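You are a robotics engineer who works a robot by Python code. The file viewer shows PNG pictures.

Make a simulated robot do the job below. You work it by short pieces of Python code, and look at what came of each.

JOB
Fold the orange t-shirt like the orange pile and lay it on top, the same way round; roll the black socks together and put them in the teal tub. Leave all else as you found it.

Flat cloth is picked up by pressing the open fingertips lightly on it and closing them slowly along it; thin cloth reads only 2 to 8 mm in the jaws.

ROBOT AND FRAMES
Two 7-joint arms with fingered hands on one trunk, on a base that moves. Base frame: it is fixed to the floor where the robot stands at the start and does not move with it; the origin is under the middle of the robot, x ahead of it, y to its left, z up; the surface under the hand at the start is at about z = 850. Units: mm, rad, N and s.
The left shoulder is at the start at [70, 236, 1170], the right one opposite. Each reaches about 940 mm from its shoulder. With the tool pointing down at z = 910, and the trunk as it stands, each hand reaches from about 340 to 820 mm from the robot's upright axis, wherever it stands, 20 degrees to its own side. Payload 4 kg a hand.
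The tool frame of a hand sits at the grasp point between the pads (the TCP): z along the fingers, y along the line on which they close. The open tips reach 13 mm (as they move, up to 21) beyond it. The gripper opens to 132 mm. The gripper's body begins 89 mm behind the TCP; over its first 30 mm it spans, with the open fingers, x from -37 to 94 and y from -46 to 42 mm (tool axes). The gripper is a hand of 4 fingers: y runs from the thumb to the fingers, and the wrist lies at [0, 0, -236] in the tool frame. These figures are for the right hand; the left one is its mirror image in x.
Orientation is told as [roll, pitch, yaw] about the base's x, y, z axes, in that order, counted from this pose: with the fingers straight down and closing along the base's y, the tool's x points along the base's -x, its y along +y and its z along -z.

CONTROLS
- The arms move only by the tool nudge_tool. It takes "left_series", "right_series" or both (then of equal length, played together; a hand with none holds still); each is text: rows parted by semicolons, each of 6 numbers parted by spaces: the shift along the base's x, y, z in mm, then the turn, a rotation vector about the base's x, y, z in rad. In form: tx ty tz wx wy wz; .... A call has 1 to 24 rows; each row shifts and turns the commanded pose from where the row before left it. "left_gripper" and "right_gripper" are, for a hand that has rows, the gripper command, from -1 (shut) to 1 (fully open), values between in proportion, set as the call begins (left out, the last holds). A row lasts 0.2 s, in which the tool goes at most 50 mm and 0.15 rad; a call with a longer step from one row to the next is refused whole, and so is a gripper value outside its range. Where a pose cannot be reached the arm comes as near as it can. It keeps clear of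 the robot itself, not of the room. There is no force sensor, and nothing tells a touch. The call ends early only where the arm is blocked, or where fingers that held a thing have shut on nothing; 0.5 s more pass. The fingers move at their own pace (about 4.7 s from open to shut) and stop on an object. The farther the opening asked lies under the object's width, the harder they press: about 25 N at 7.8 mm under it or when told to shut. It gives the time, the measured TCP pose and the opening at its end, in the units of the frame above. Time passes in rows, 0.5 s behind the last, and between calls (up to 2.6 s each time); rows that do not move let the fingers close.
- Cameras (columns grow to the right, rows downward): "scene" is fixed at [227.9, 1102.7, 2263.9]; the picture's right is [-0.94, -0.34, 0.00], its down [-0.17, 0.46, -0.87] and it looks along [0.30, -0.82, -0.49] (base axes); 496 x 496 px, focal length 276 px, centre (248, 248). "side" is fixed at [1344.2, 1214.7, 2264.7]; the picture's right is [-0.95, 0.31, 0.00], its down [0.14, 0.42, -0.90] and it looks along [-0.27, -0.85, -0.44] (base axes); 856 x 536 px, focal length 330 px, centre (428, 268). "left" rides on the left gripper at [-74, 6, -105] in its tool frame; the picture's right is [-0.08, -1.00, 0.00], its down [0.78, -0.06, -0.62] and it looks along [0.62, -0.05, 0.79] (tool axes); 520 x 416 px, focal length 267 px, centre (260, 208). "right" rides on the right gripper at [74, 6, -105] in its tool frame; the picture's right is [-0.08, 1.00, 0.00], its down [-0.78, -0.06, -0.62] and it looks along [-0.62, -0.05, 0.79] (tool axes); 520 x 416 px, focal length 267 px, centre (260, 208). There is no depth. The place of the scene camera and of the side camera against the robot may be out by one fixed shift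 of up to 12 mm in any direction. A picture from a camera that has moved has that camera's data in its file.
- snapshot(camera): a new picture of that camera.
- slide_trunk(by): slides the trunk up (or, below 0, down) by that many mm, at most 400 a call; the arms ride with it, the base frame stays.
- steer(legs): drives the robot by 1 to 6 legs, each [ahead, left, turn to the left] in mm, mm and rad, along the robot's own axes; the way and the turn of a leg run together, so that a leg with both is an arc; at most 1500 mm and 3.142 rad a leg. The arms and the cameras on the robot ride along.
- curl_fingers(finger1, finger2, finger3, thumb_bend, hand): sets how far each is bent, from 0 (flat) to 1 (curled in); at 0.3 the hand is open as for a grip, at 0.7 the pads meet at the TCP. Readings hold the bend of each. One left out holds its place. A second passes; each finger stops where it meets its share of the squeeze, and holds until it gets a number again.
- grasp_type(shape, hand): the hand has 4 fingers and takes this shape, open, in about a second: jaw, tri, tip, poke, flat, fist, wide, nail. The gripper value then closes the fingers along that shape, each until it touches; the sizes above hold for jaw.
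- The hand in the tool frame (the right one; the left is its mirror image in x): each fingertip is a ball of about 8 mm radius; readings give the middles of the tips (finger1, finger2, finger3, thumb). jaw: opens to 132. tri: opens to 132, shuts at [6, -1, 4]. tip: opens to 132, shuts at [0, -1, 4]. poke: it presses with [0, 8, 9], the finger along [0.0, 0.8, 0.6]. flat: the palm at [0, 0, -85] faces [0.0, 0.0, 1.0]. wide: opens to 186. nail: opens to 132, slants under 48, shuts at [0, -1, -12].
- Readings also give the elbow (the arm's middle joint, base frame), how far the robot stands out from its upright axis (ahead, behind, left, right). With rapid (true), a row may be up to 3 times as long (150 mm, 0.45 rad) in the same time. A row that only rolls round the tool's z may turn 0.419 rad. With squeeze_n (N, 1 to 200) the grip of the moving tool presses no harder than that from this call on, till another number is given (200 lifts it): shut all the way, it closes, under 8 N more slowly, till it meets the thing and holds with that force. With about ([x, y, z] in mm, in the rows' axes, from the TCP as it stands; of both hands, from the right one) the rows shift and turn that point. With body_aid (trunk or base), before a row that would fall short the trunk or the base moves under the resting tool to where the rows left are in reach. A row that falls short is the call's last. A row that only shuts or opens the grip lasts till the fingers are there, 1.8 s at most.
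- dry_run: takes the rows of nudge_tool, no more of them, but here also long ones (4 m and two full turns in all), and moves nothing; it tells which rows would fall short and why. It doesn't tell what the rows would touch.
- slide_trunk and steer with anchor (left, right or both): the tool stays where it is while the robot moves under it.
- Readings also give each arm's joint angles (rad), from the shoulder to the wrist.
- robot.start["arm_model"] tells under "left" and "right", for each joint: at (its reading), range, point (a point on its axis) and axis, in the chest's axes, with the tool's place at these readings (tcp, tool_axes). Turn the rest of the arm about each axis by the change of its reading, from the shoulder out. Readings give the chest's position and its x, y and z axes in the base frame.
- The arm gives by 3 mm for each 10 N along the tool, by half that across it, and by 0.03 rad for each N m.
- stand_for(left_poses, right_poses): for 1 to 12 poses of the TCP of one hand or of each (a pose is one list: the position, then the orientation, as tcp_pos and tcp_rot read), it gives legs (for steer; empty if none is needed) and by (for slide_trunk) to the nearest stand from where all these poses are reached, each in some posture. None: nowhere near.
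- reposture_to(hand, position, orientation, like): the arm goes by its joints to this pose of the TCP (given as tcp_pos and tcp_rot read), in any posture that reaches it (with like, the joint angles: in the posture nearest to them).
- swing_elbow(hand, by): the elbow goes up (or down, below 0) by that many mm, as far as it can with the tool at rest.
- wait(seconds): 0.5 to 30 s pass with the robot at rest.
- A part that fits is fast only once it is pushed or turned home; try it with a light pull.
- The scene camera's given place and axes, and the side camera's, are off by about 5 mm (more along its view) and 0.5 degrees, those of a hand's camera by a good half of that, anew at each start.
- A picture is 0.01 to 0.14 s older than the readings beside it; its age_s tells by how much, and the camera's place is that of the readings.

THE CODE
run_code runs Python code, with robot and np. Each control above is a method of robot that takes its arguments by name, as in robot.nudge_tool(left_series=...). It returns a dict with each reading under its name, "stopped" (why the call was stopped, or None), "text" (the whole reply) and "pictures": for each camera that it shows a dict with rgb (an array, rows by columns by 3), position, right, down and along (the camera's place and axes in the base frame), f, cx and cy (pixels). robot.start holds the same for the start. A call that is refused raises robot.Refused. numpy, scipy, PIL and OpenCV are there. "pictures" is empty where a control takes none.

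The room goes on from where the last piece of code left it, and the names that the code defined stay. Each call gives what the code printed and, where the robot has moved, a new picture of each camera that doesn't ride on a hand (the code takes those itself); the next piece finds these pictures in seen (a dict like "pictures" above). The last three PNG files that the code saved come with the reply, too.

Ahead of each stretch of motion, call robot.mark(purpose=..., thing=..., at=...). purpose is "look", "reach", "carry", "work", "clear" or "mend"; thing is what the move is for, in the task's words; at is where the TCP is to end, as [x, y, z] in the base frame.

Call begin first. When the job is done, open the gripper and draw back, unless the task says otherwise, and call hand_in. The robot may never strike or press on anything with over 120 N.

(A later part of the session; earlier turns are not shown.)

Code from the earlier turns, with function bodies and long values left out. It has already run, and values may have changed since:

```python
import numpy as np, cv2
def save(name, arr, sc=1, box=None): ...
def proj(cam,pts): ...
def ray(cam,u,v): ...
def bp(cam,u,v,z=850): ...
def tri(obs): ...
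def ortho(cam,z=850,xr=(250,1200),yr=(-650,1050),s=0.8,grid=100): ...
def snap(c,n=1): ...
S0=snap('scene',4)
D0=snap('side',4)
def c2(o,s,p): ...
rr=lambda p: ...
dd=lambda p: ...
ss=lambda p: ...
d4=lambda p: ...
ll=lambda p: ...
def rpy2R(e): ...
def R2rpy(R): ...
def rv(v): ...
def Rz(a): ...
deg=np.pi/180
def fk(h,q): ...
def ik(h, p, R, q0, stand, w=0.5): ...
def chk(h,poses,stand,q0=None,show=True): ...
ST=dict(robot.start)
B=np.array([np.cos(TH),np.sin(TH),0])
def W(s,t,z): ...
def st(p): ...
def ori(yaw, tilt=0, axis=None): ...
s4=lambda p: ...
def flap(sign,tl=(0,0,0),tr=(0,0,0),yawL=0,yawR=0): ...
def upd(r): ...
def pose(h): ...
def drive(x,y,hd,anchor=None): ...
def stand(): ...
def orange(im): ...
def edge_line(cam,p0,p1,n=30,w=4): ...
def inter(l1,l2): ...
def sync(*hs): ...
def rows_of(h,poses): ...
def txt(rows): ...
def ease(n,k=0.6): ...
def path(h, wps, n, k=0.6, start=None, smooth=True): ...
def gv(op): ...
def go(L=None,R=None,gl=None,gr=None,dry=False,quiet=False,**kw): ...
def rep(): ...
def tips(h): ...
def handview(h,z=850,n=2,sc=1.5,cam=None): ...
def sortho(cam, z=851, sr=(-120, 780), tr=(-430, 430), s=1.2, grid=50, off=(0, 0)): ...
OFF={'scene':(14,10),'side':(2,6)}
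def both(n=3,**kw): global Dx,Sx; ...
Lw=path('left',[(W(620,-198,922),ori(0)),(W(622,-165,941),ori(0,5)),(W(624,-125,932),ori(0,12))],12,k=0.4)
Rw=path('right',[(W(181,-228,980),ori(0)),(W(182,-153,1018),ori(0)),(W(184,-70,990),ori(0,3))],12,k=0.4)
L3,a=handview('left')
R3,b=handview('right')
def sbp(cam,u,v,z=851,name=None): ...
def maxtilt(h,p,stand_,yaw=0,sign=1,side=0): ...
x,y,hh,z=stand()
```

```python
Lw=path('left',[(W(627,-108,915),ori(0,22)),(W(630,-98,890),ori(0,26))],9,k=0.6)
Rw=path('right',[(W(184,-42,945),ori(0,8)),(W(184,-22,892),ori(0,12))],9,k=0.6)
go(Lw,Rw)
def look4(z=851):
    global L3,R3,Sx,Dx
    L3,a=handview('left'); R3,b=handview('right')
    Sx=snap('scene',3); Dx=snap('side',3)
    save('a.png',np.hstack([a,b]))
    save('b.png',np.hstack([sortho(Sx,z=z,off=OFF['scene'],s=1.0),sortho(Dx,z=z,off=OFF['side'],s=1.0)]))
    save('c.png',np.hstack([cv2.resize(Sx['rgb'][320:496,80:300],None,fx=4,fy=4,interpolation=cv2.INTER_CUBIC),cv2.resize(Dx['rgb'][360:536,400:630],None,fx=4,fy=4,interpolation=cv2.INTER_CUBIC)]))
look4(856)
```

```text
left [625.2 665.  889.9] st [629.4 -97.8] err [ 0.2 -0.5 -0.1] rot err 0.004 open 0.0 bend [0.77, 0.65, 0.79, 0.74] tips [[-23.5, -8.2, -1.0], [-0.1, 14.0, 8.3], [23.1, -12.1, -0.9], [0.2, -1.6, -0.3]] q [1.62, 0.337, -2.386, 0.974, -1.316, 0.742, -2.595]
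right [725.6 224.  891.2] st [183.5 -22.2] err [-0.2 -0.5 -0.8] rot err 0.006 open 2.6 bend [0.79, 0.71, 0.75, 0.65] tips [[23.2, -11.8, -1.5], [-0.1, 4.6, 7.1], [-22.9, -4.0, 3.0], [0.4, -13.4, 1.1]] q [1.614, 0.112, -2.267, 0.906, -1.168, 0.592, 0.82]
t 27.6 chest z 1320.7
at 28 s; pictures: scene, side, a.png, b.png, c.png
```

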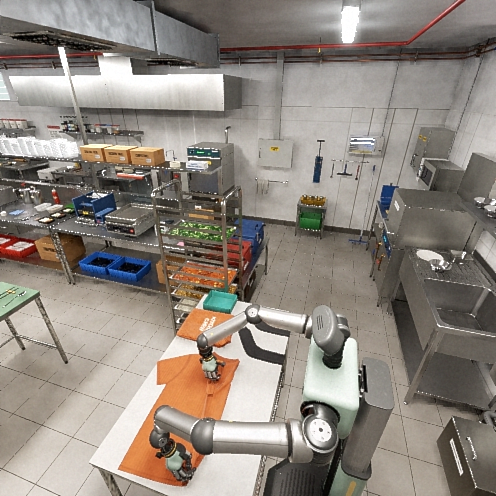

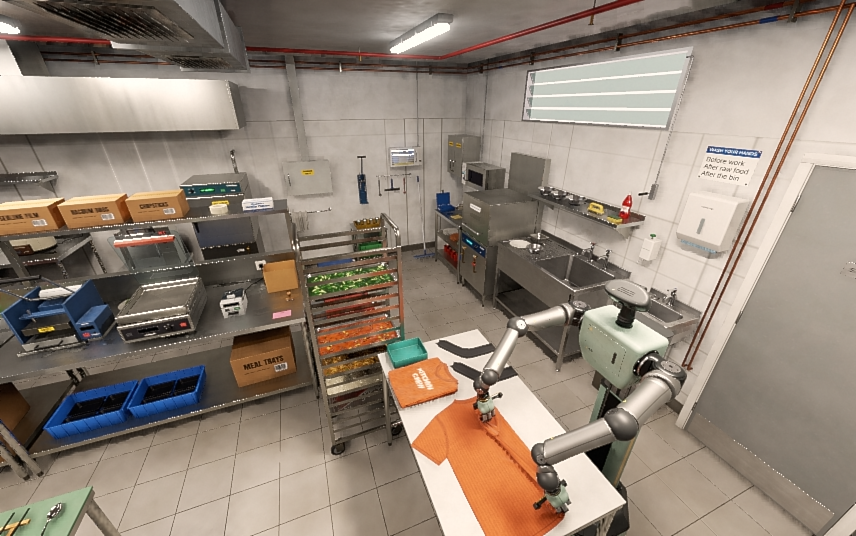

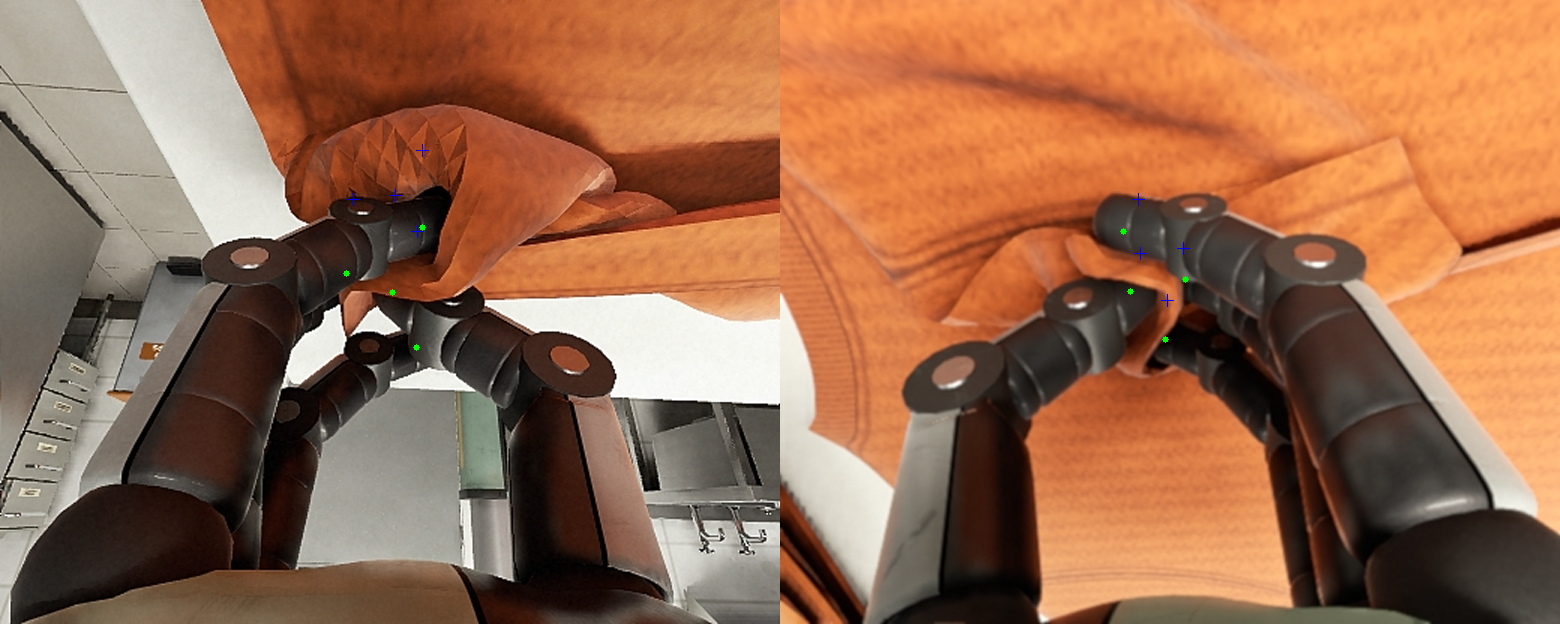

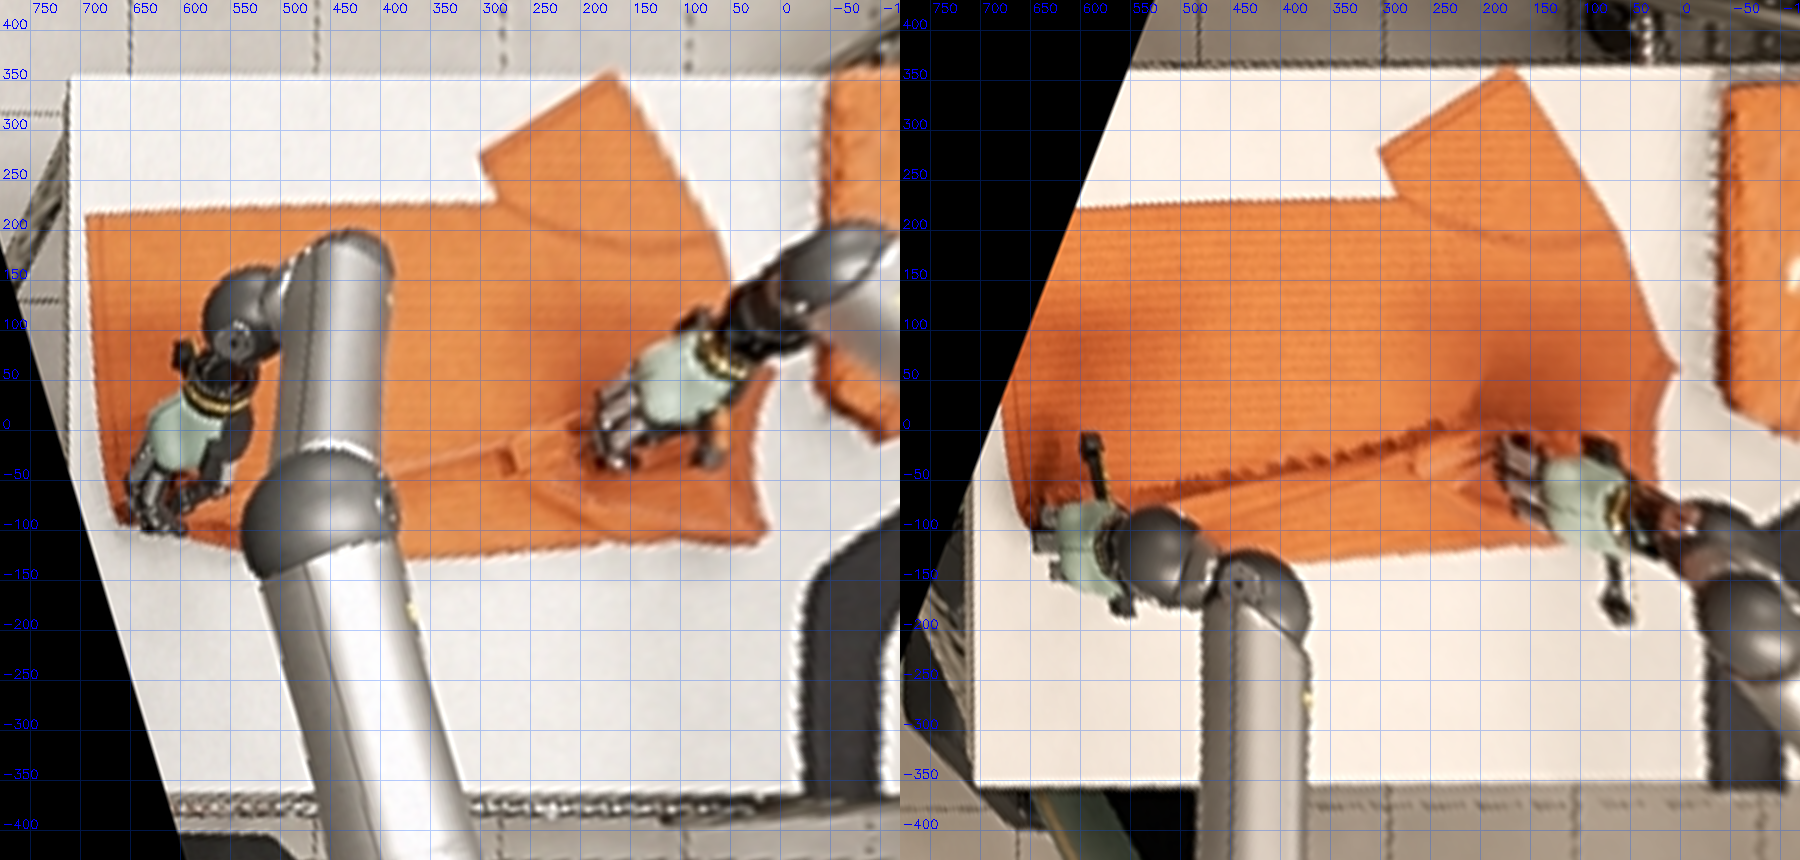

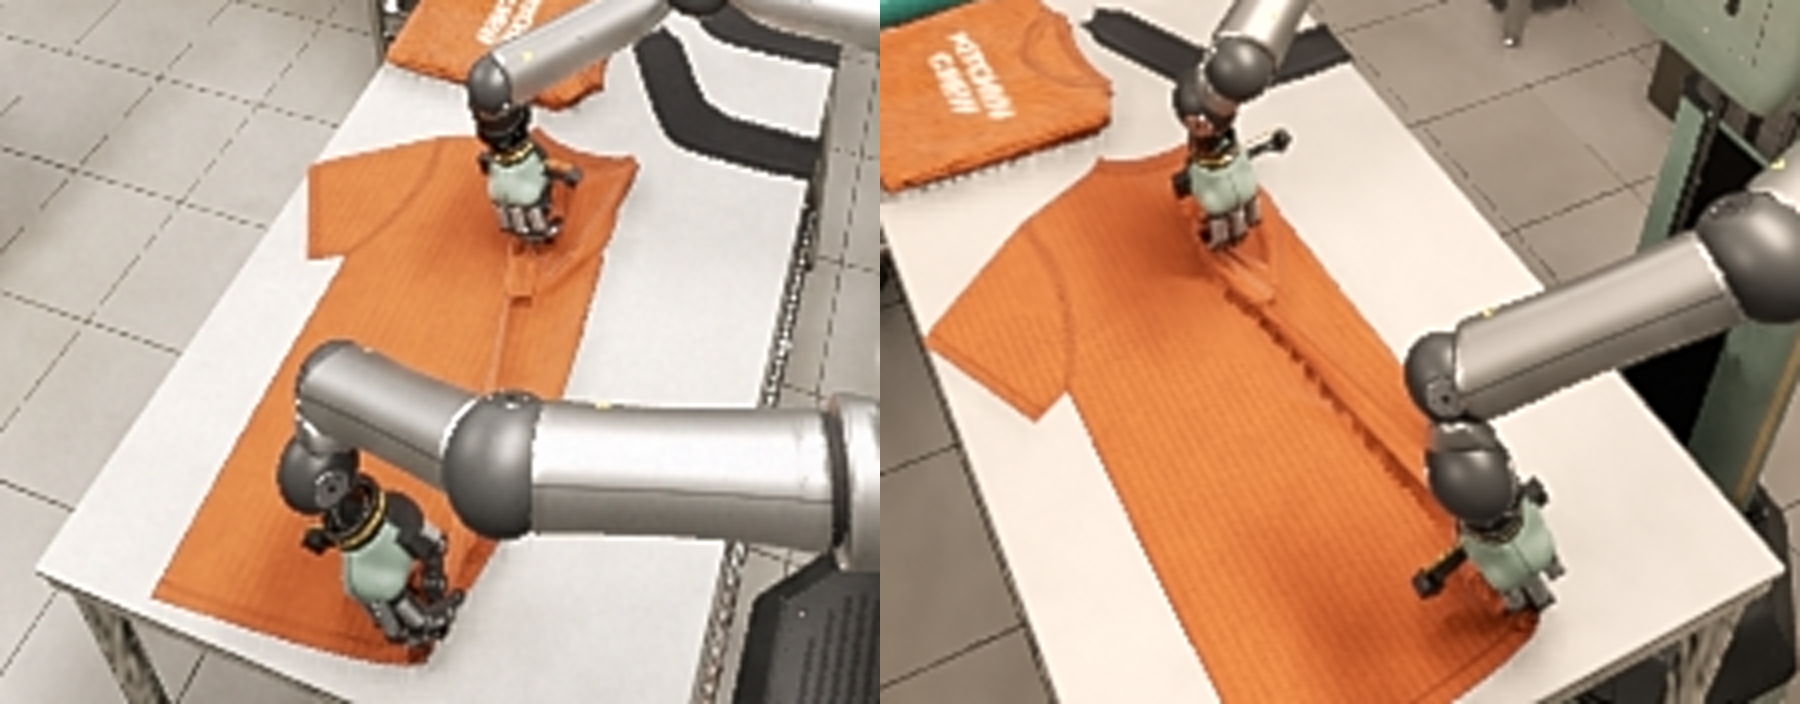

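```python
robot.mark(purpose='mend',thing='orange t-shirt (open the crooked near fold again)',at=[float(v) for v in W(648,-236,885)])
Lw=path('left',[(W(624,-160,912),ori(0,10)),(W(619,-212,895),ori(0,0)),(W(618,-236,869),ori(0))],15,k=0.6)
Rw=path('right',[(W(182,-140,975),ori(0,3)),(W(181,-255,945),ori(0,0)),(W(180,-322,869),ori(0))],15,k=0.6)
go(Lw,Rw,quiet=True)
go(path('left',[(W(643,-236,869),ori(0))],9,k=0)+[(W(645,-236,876),ori(0)),(W(646,-236,888),ori(0)),(W(646,-236,900),ori(0))],
   path('right',[(W(180,-322,869),ori(0))],9,k=0)+[(W(180,-322,876),ori(0)),(W(180,-322,888),ori(0)),(W(180,-322,900),ori(0))],52,52)
look4()
```

```text
left [485.  674.6 899.9] st [ 646.9 -237.3] err [-1.3  0.8 -0.1] rot err 0.004 open 51.9 bend [0.54, 0.54, 0.55, 0.54] tips [[-23.4, 33.8, 4.6], [0.1, 33.5, 4.8], [22.9, 33.4, 5.5], [0.2, -35.8, 3.7]] q [1.689, 1.096, -2.1, 2.147, -1.178, -0.182, -2.133]
right [425.2 203.3 901.2] st [ 179.6 -323.3] err [-1.3 -0.4  1.2] rot err 0.005 open 51.9 bend [0.54, 0.54, 0.54, 0.54] tips [[22.7, 34.3, 4.4], [-0.6, 34.2, 5.8], [-22.1, 33.5, 5.7], [0.2, -35.1, 3.0]] q [1.667, 0.579, -2.129, 2.386, -1.155, -0.302, 1.712]
t 34.6 chest z 1319.2
at 35 s; pictures: scene, side, a.png, b.png, c.png
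```

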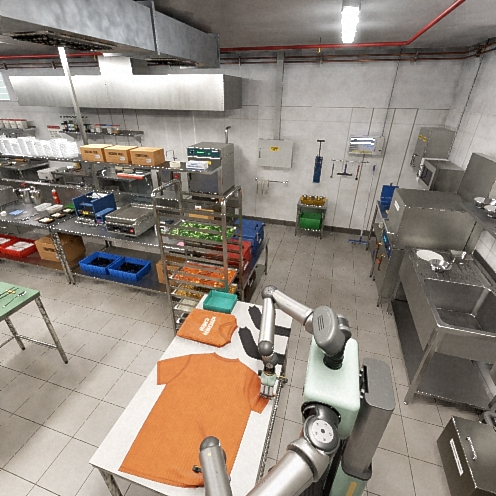

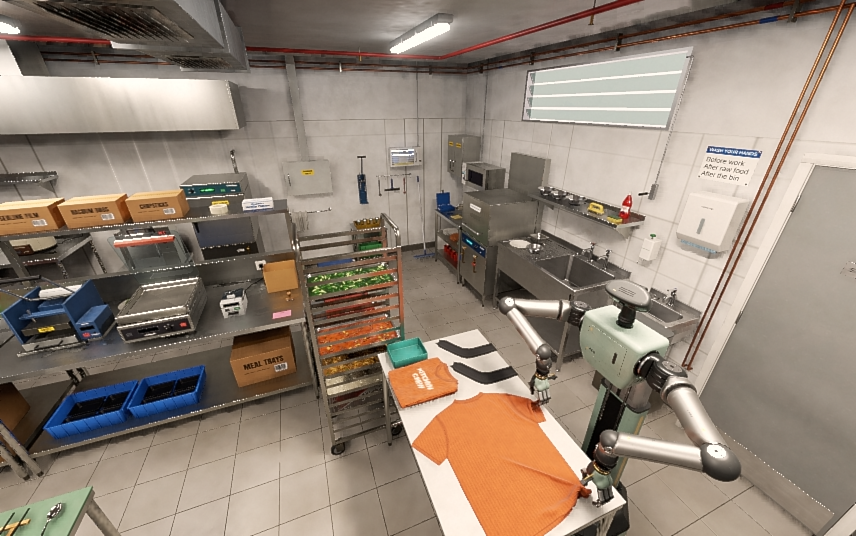

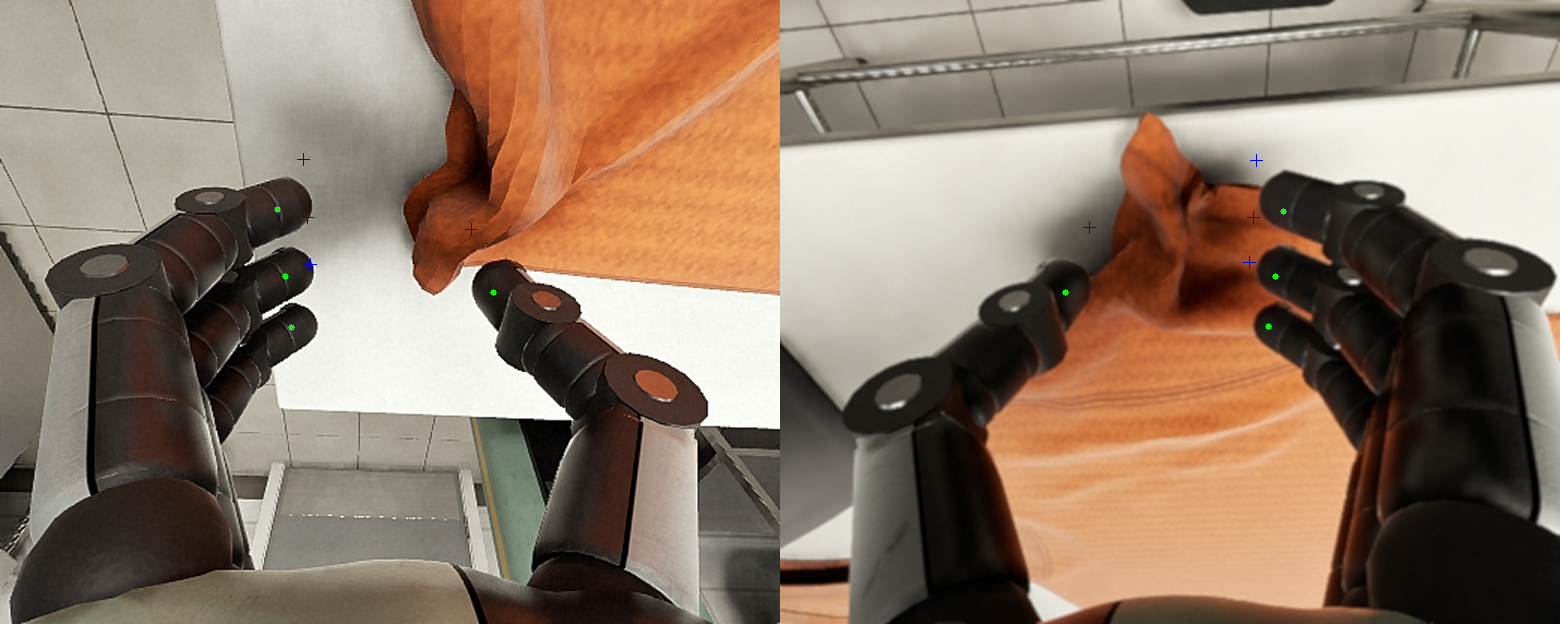

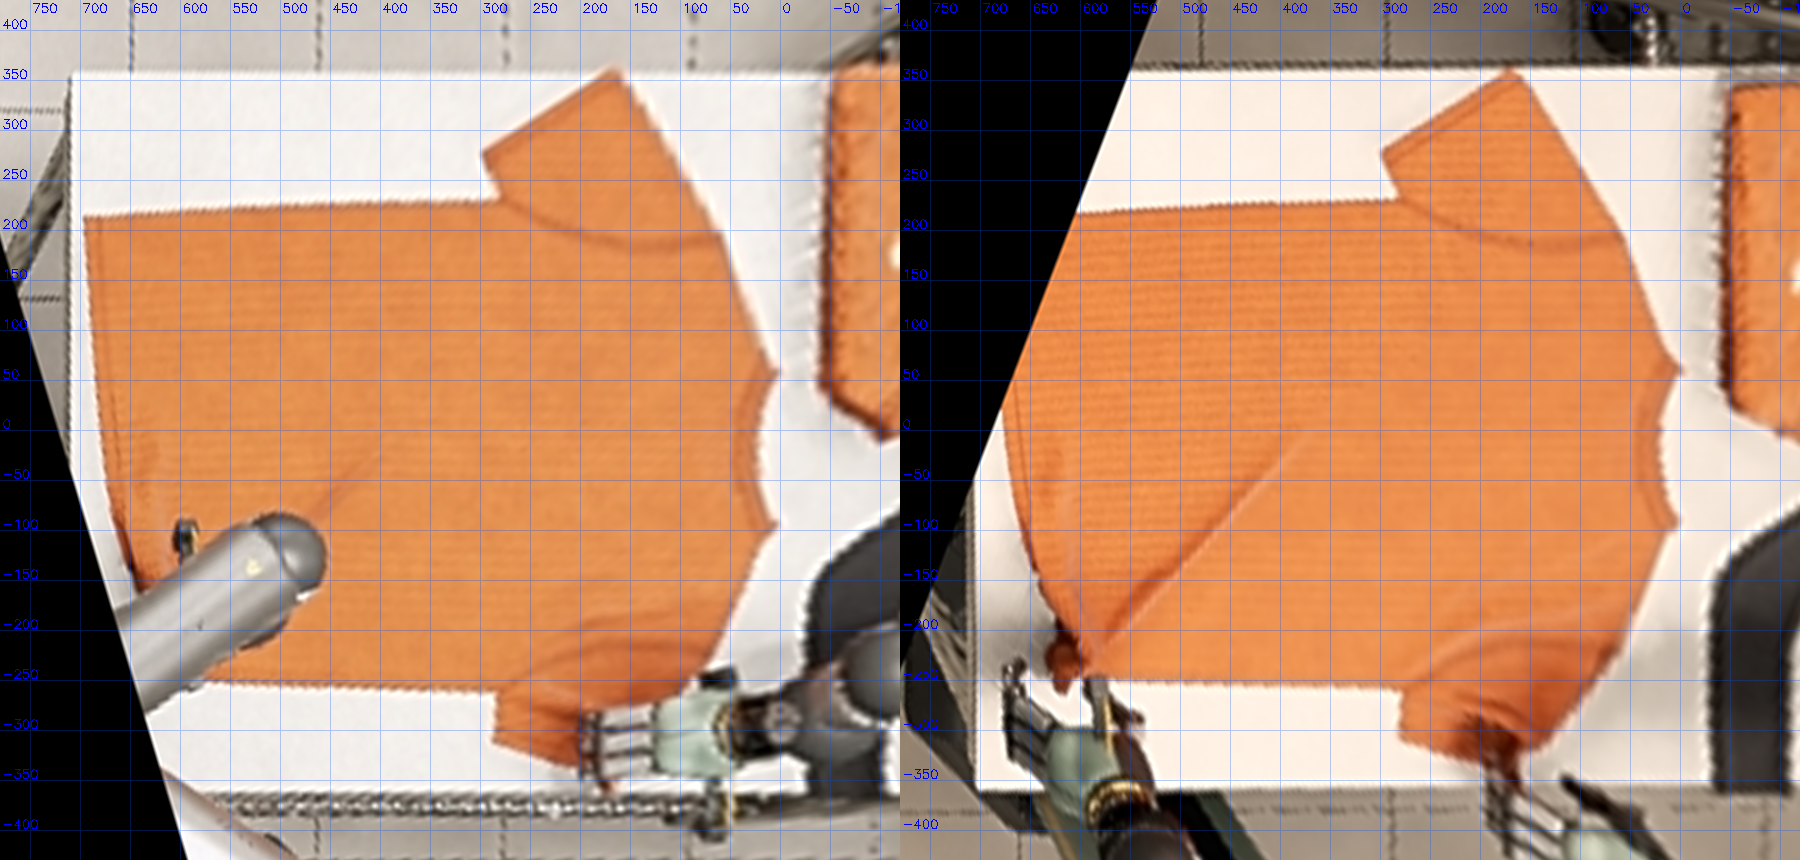

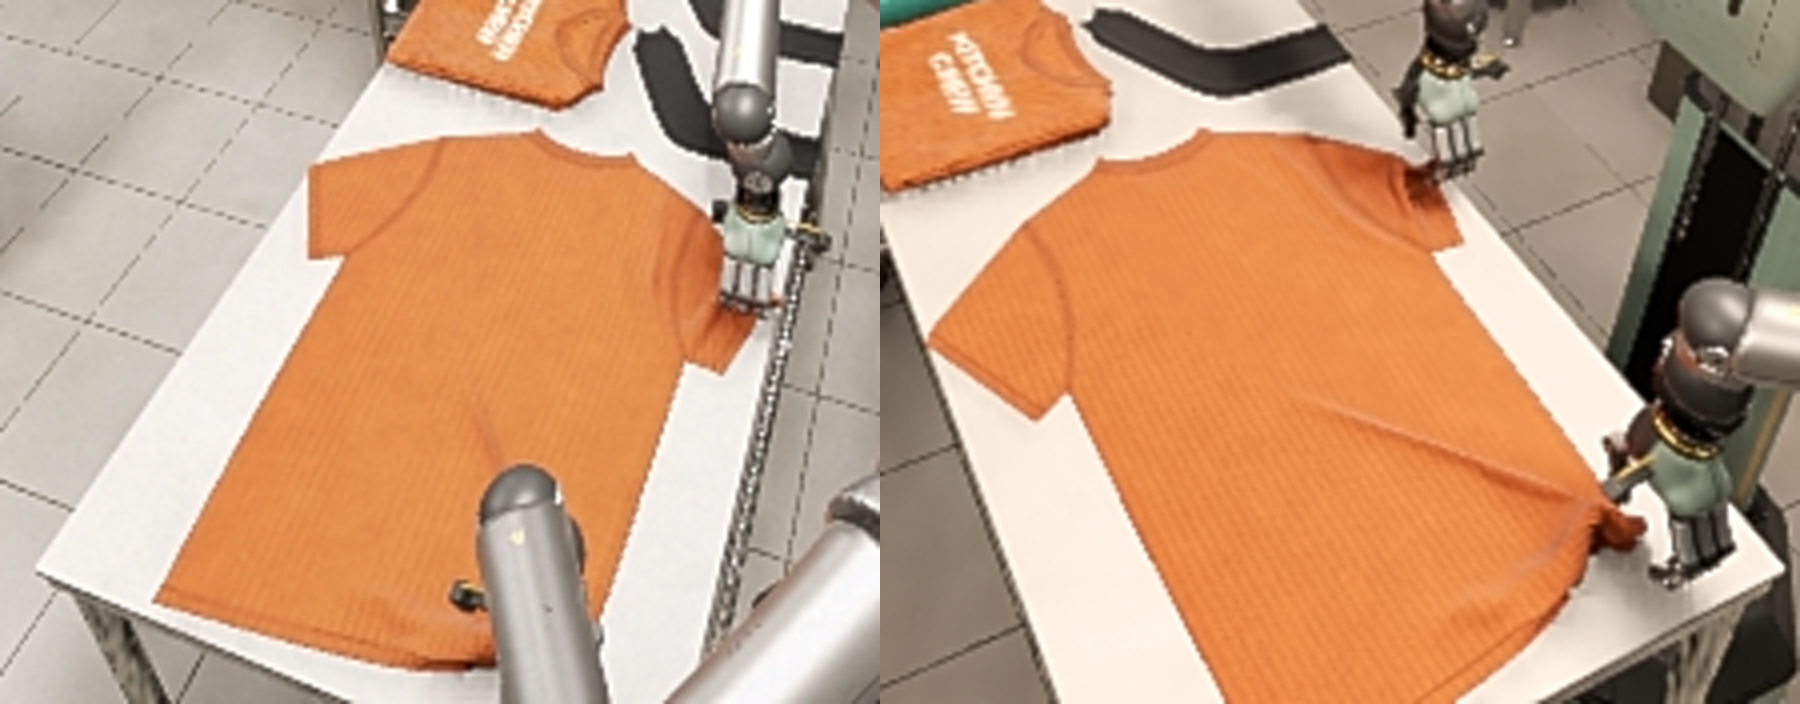

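```python
L3=snap('left',6); R3=snap('right',6); Dx=snap('side',8)
def gam(im,g=0.7): return (255*(im/255.)**g).astype('u1')
save('a.png',gam(L3['rgb']),6,(240,0,420,220))
save('b.png',gam(R3['rgb']),6,(180,60,380,280))
save('c.png',np.hstack([cv2.resize(gam(Dx['rgb'][465:525,550:610]),None,fx=12,fy=12,interpolation=cv2.INTER_CUBIC),cv2.resize(gam(Dx['rgb'][375:435,505:565]),None,fx=12,fy=12,interpolation=cv2.INTER_CUBIC)]))
print(st(L3['position']),L3['position'][2],st(R3['position']),R3['position'][2])
```

```text
[ 651.9 -163. ] 1005.8 [ 185.4 -396.8] 1006.3
at 35 s; pictures: a.png, b.png, c.png
```

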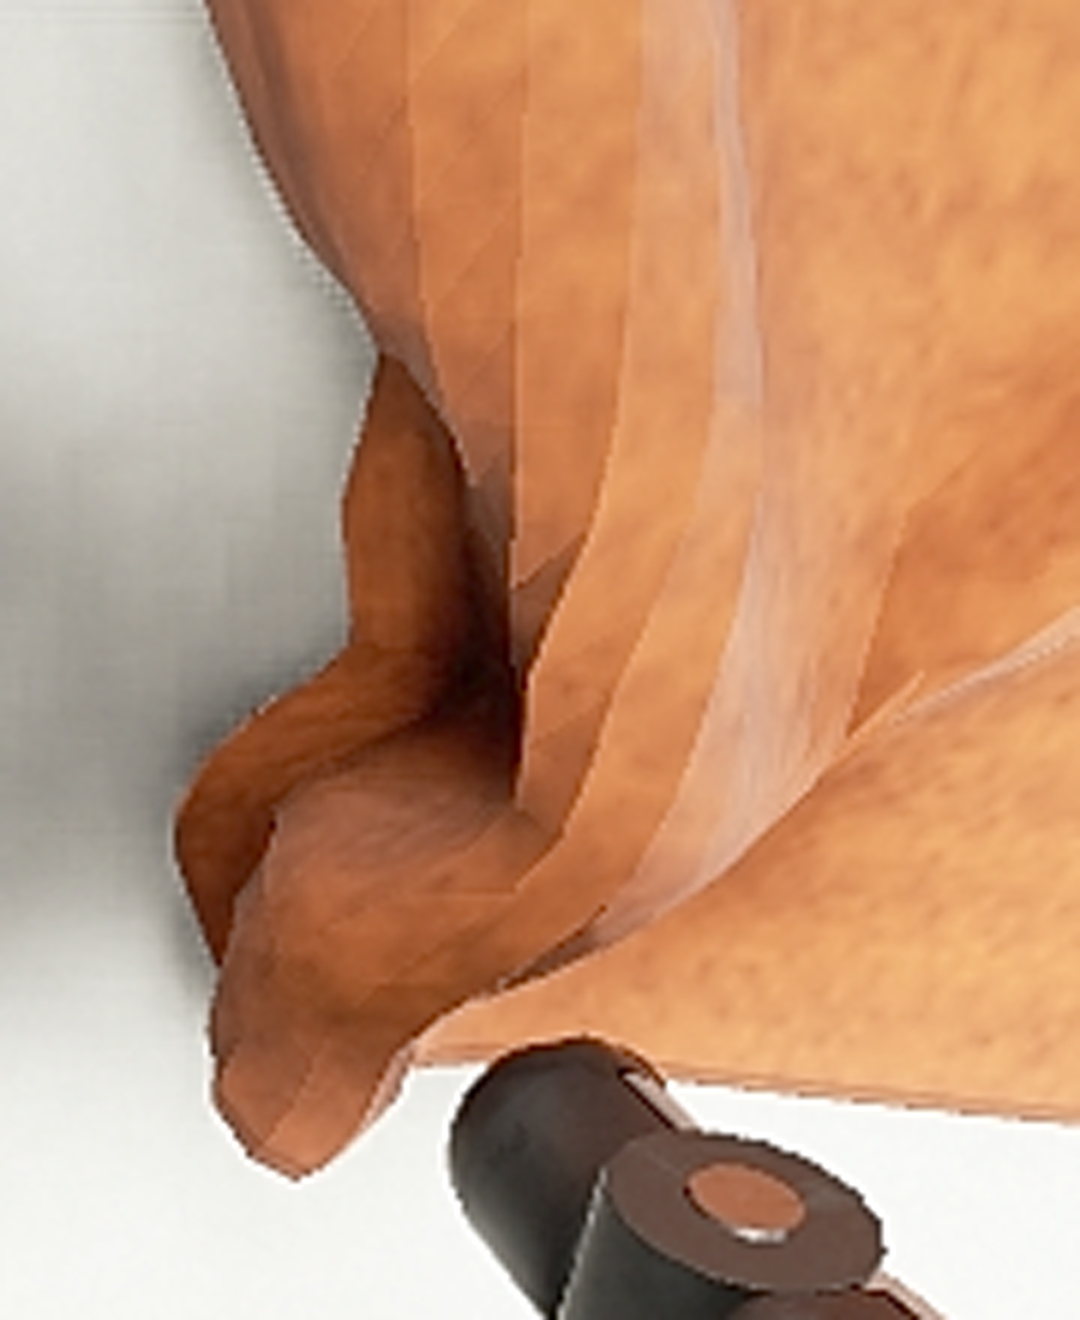

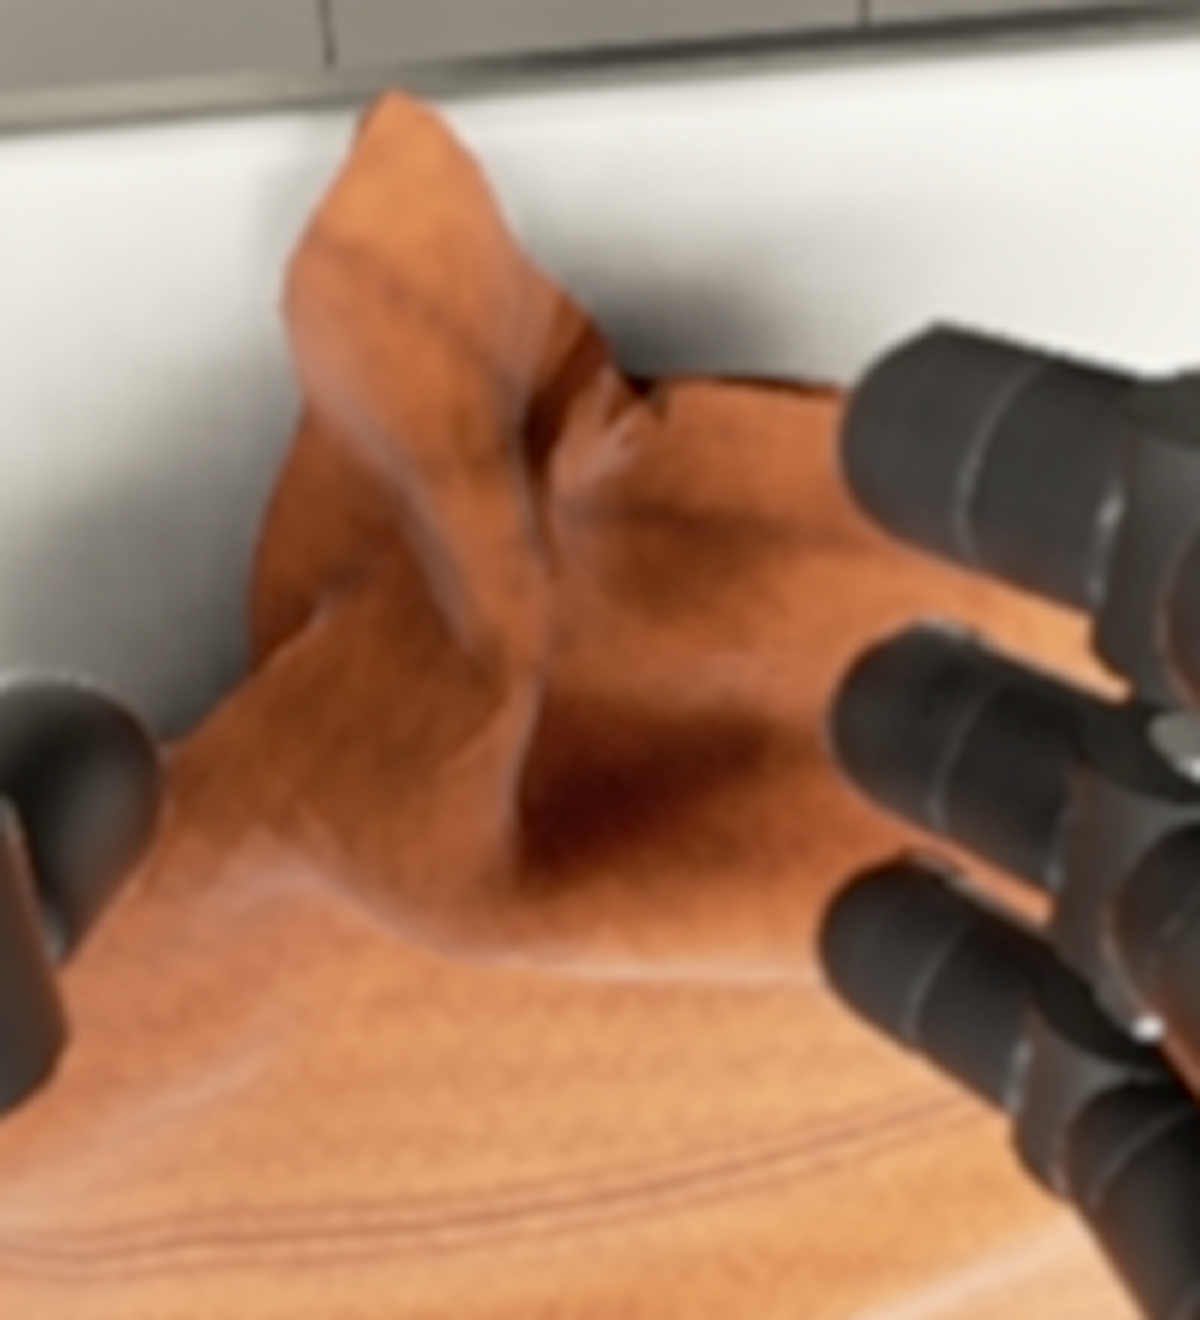

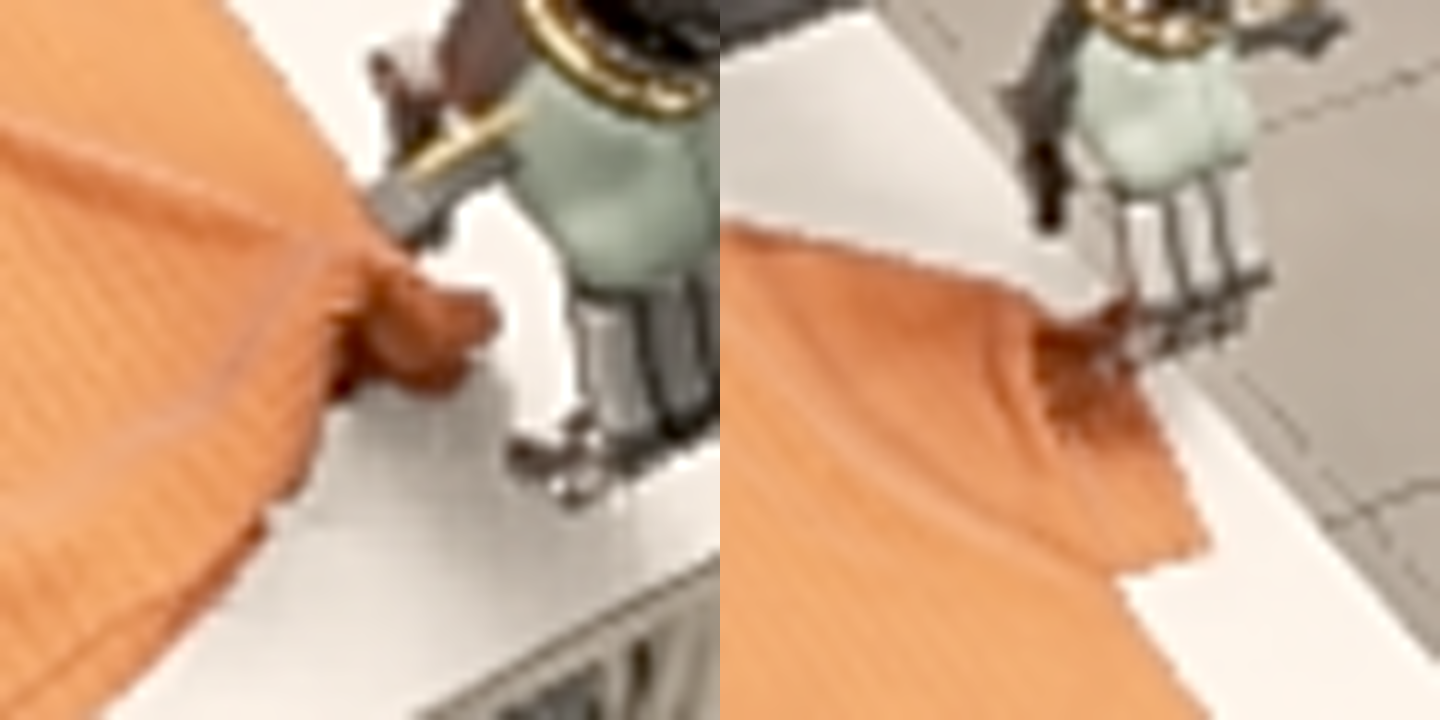

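```python
for p in [(175,830),(250,710),(350,640),(345,500),(380,355),(430,600),(260,180),(205,0),(410,1060),(220,960),(1080,1125)]:
    print('L',p,sbp(L3,240+p[0]/6,p[1]/6,853))
dz=lambda p:(Dx,550+p[0]/12,465+p[1]/12)
Dc=dict(Dx); Dc['position']=np.array(Dx['position'])-np.array([*OFF['side'],0])
for pl,pd in [((295,1180),(490,305)),((175,830),(440,390)),((380,355),(330,395))]:
    p,e=tri([(L3,240+pl[0]/6,pl[1]/6),(Dc,550+pd[0]/12,465+pd[1]/12)]); print('tri',st(p),p[2],e)
for p in [(395,90),(250,620),(300,410),(160,770),(650,390),(840,385),(520,870),(60,980)]:
    print('R',p,sbp(R3,180+p[0]/6,60+p[1]/6,853),sbp(R3,180+p[0]/6,60+p[1]/6,873))
save('a.png',ortho(S0,z=0,xr=(-700,2700),yr=(-1700,1700),s=0.3,grid=200))
save('b.png',ortho(D0,z=0,xr=(-700,2700),yr=(-1700,1700),s=0.3,grid=200))
```

```text
L (175, 830) [ 640.9 -228.7]
L (250, 710) [ 634.9 -216.1]
L (350, 640) [ 626.4 -208.8]
L (345, 500) [ 628.8 -196.8]
L (380, 355) [ 627.7 -185.3]
L (430, 600) [ 619.7 -204.7]
L (260, 180) [ 639.4 -173.8]
L (205, 0) [ 645.  -162.9]
L (410, 1060) [ 612.3 -253.6]
L (220, 960) [ 634.7 -242.8]
L (1080, 1125) [ 534.  -256.5]
tri [ 631.4 -239.2] 892.253263881784 [np.float64(3.283259956486621), np.float64(3.2832599564866793)]
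tri [ 640.  -219.7] 866.1854745337712 [np.float64(3.644247648368505), np.float64(3.6442476483683777)]
tri [ 627.7 -182.9] 864.0458095779014 [np.float64(1.9496278100395423), np.float64(1.9496278100393498)]
R (395, 90) [ 174.8 -366.5] [ 176.2 -370.4]
R (250, 620) [ 153.5 -316. ] [ 157.7 -326.5]
R (300, 410) [ 162.3 -338.6] [ 165.3 -346.2]
R (160, 770) [ 140.  -297.6] [ 146.  -310.6]
R (650, 390) [ 196.7 -338. ] [ 195.2 -345.7]
R (840, 385) [ 215.1 -337.1] [ 211.2 -344.9]
R (520, 870) [ 180.4 -280.2] [ 181.  -295.4]
R (60, 980) [ 120.9 -266.9] [ 129.3 -283.9]
at 35 s; pictures: a.png, b.png
```

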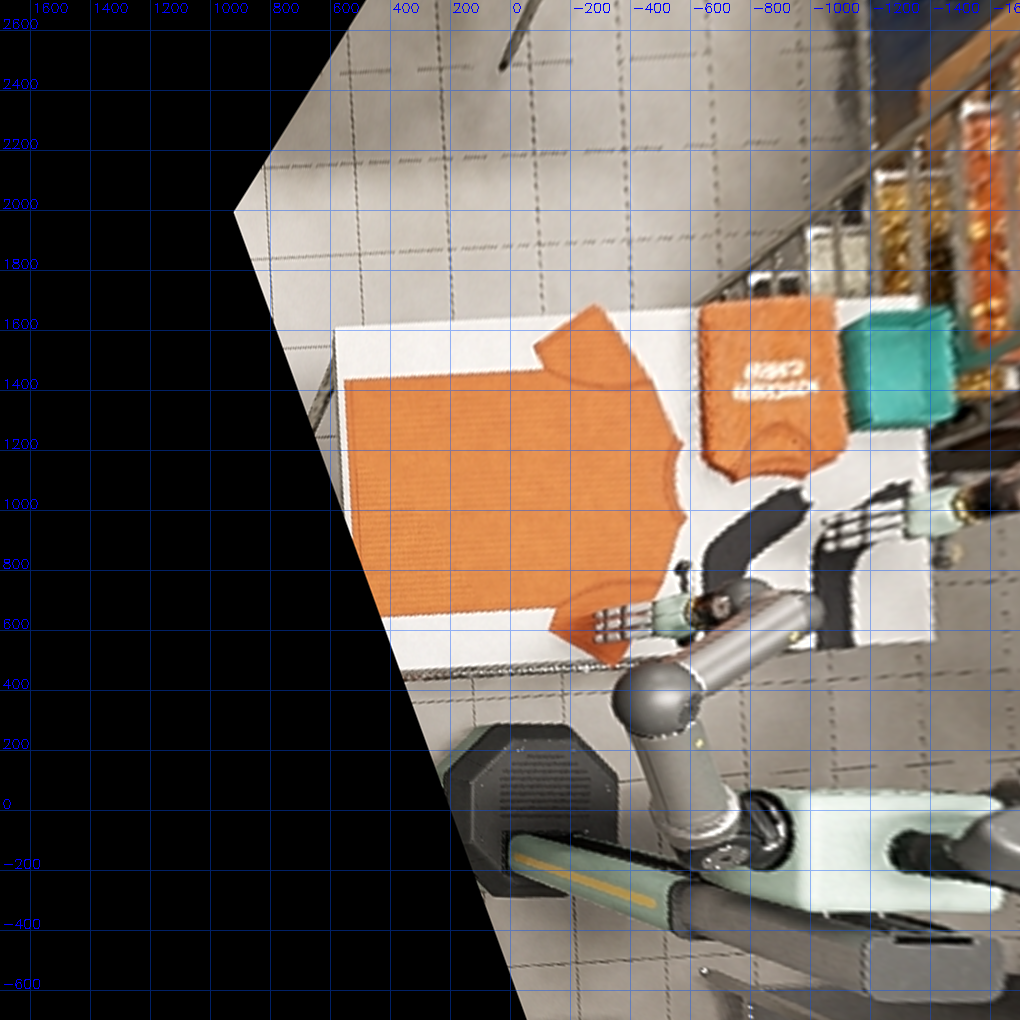

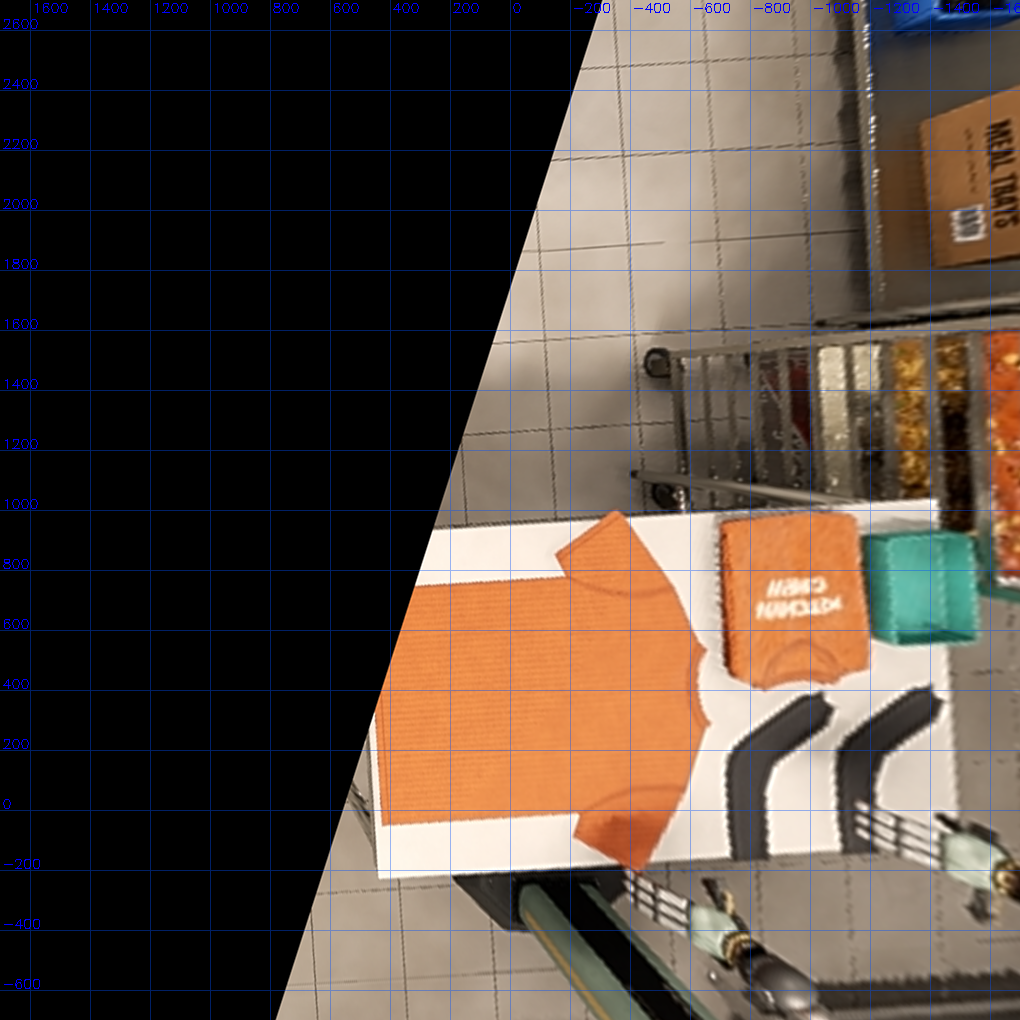

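```python
robot.mark(purpose='mend',thing='orange t-shirt (stroke the crumpled hem corner flat)',at=[float(v) for v in W(620,-262,880)])
upd(robot.grasp_type(shape='tip',hand='left')); r=upd(robot.grasp_type(shape='tip',hand='right')); rep()
L3,a=handview('left'); R3,b=handview('right')
save('a.png',np.hstack([a,b]))
```

```text
left [485.1 674.6 899.8] st [ 646.8 -237.2] err [-1.2  0.8 -0.2] rot err 0.004 open 131.6 bend [0.02, 0.3, 0.0, 0.28] tips [[-22.6, 101.5, -10.4], [0.0, 74.2, 4.8], [23.4, 102.8, -13.1], [0.0, -76.8, 3.7]] q [1.689, 1.096, -2.1, 2.147, -1.178, -0.182, -2.133]
right [425.4 203.3 901.2] st [ 179.6 -323.1] err [-1.1 -0.4  1.2] rot err 0.005 open 131.9 bend [0.07, 0.3, 0.07, 0.31] tips [[22.3, 98.2, -8.2], [0.3, 73.9, 6.2], [-22.2, 97.6, -8.1], [-0.1, -71.8, 5.1]] q [1.667, 0.579, -2.129, 2.386, -1.155, -0.302, 1.712]
t 36.4 chest z 1319.2
at 36 s; pictures: scene, side, a.png
```

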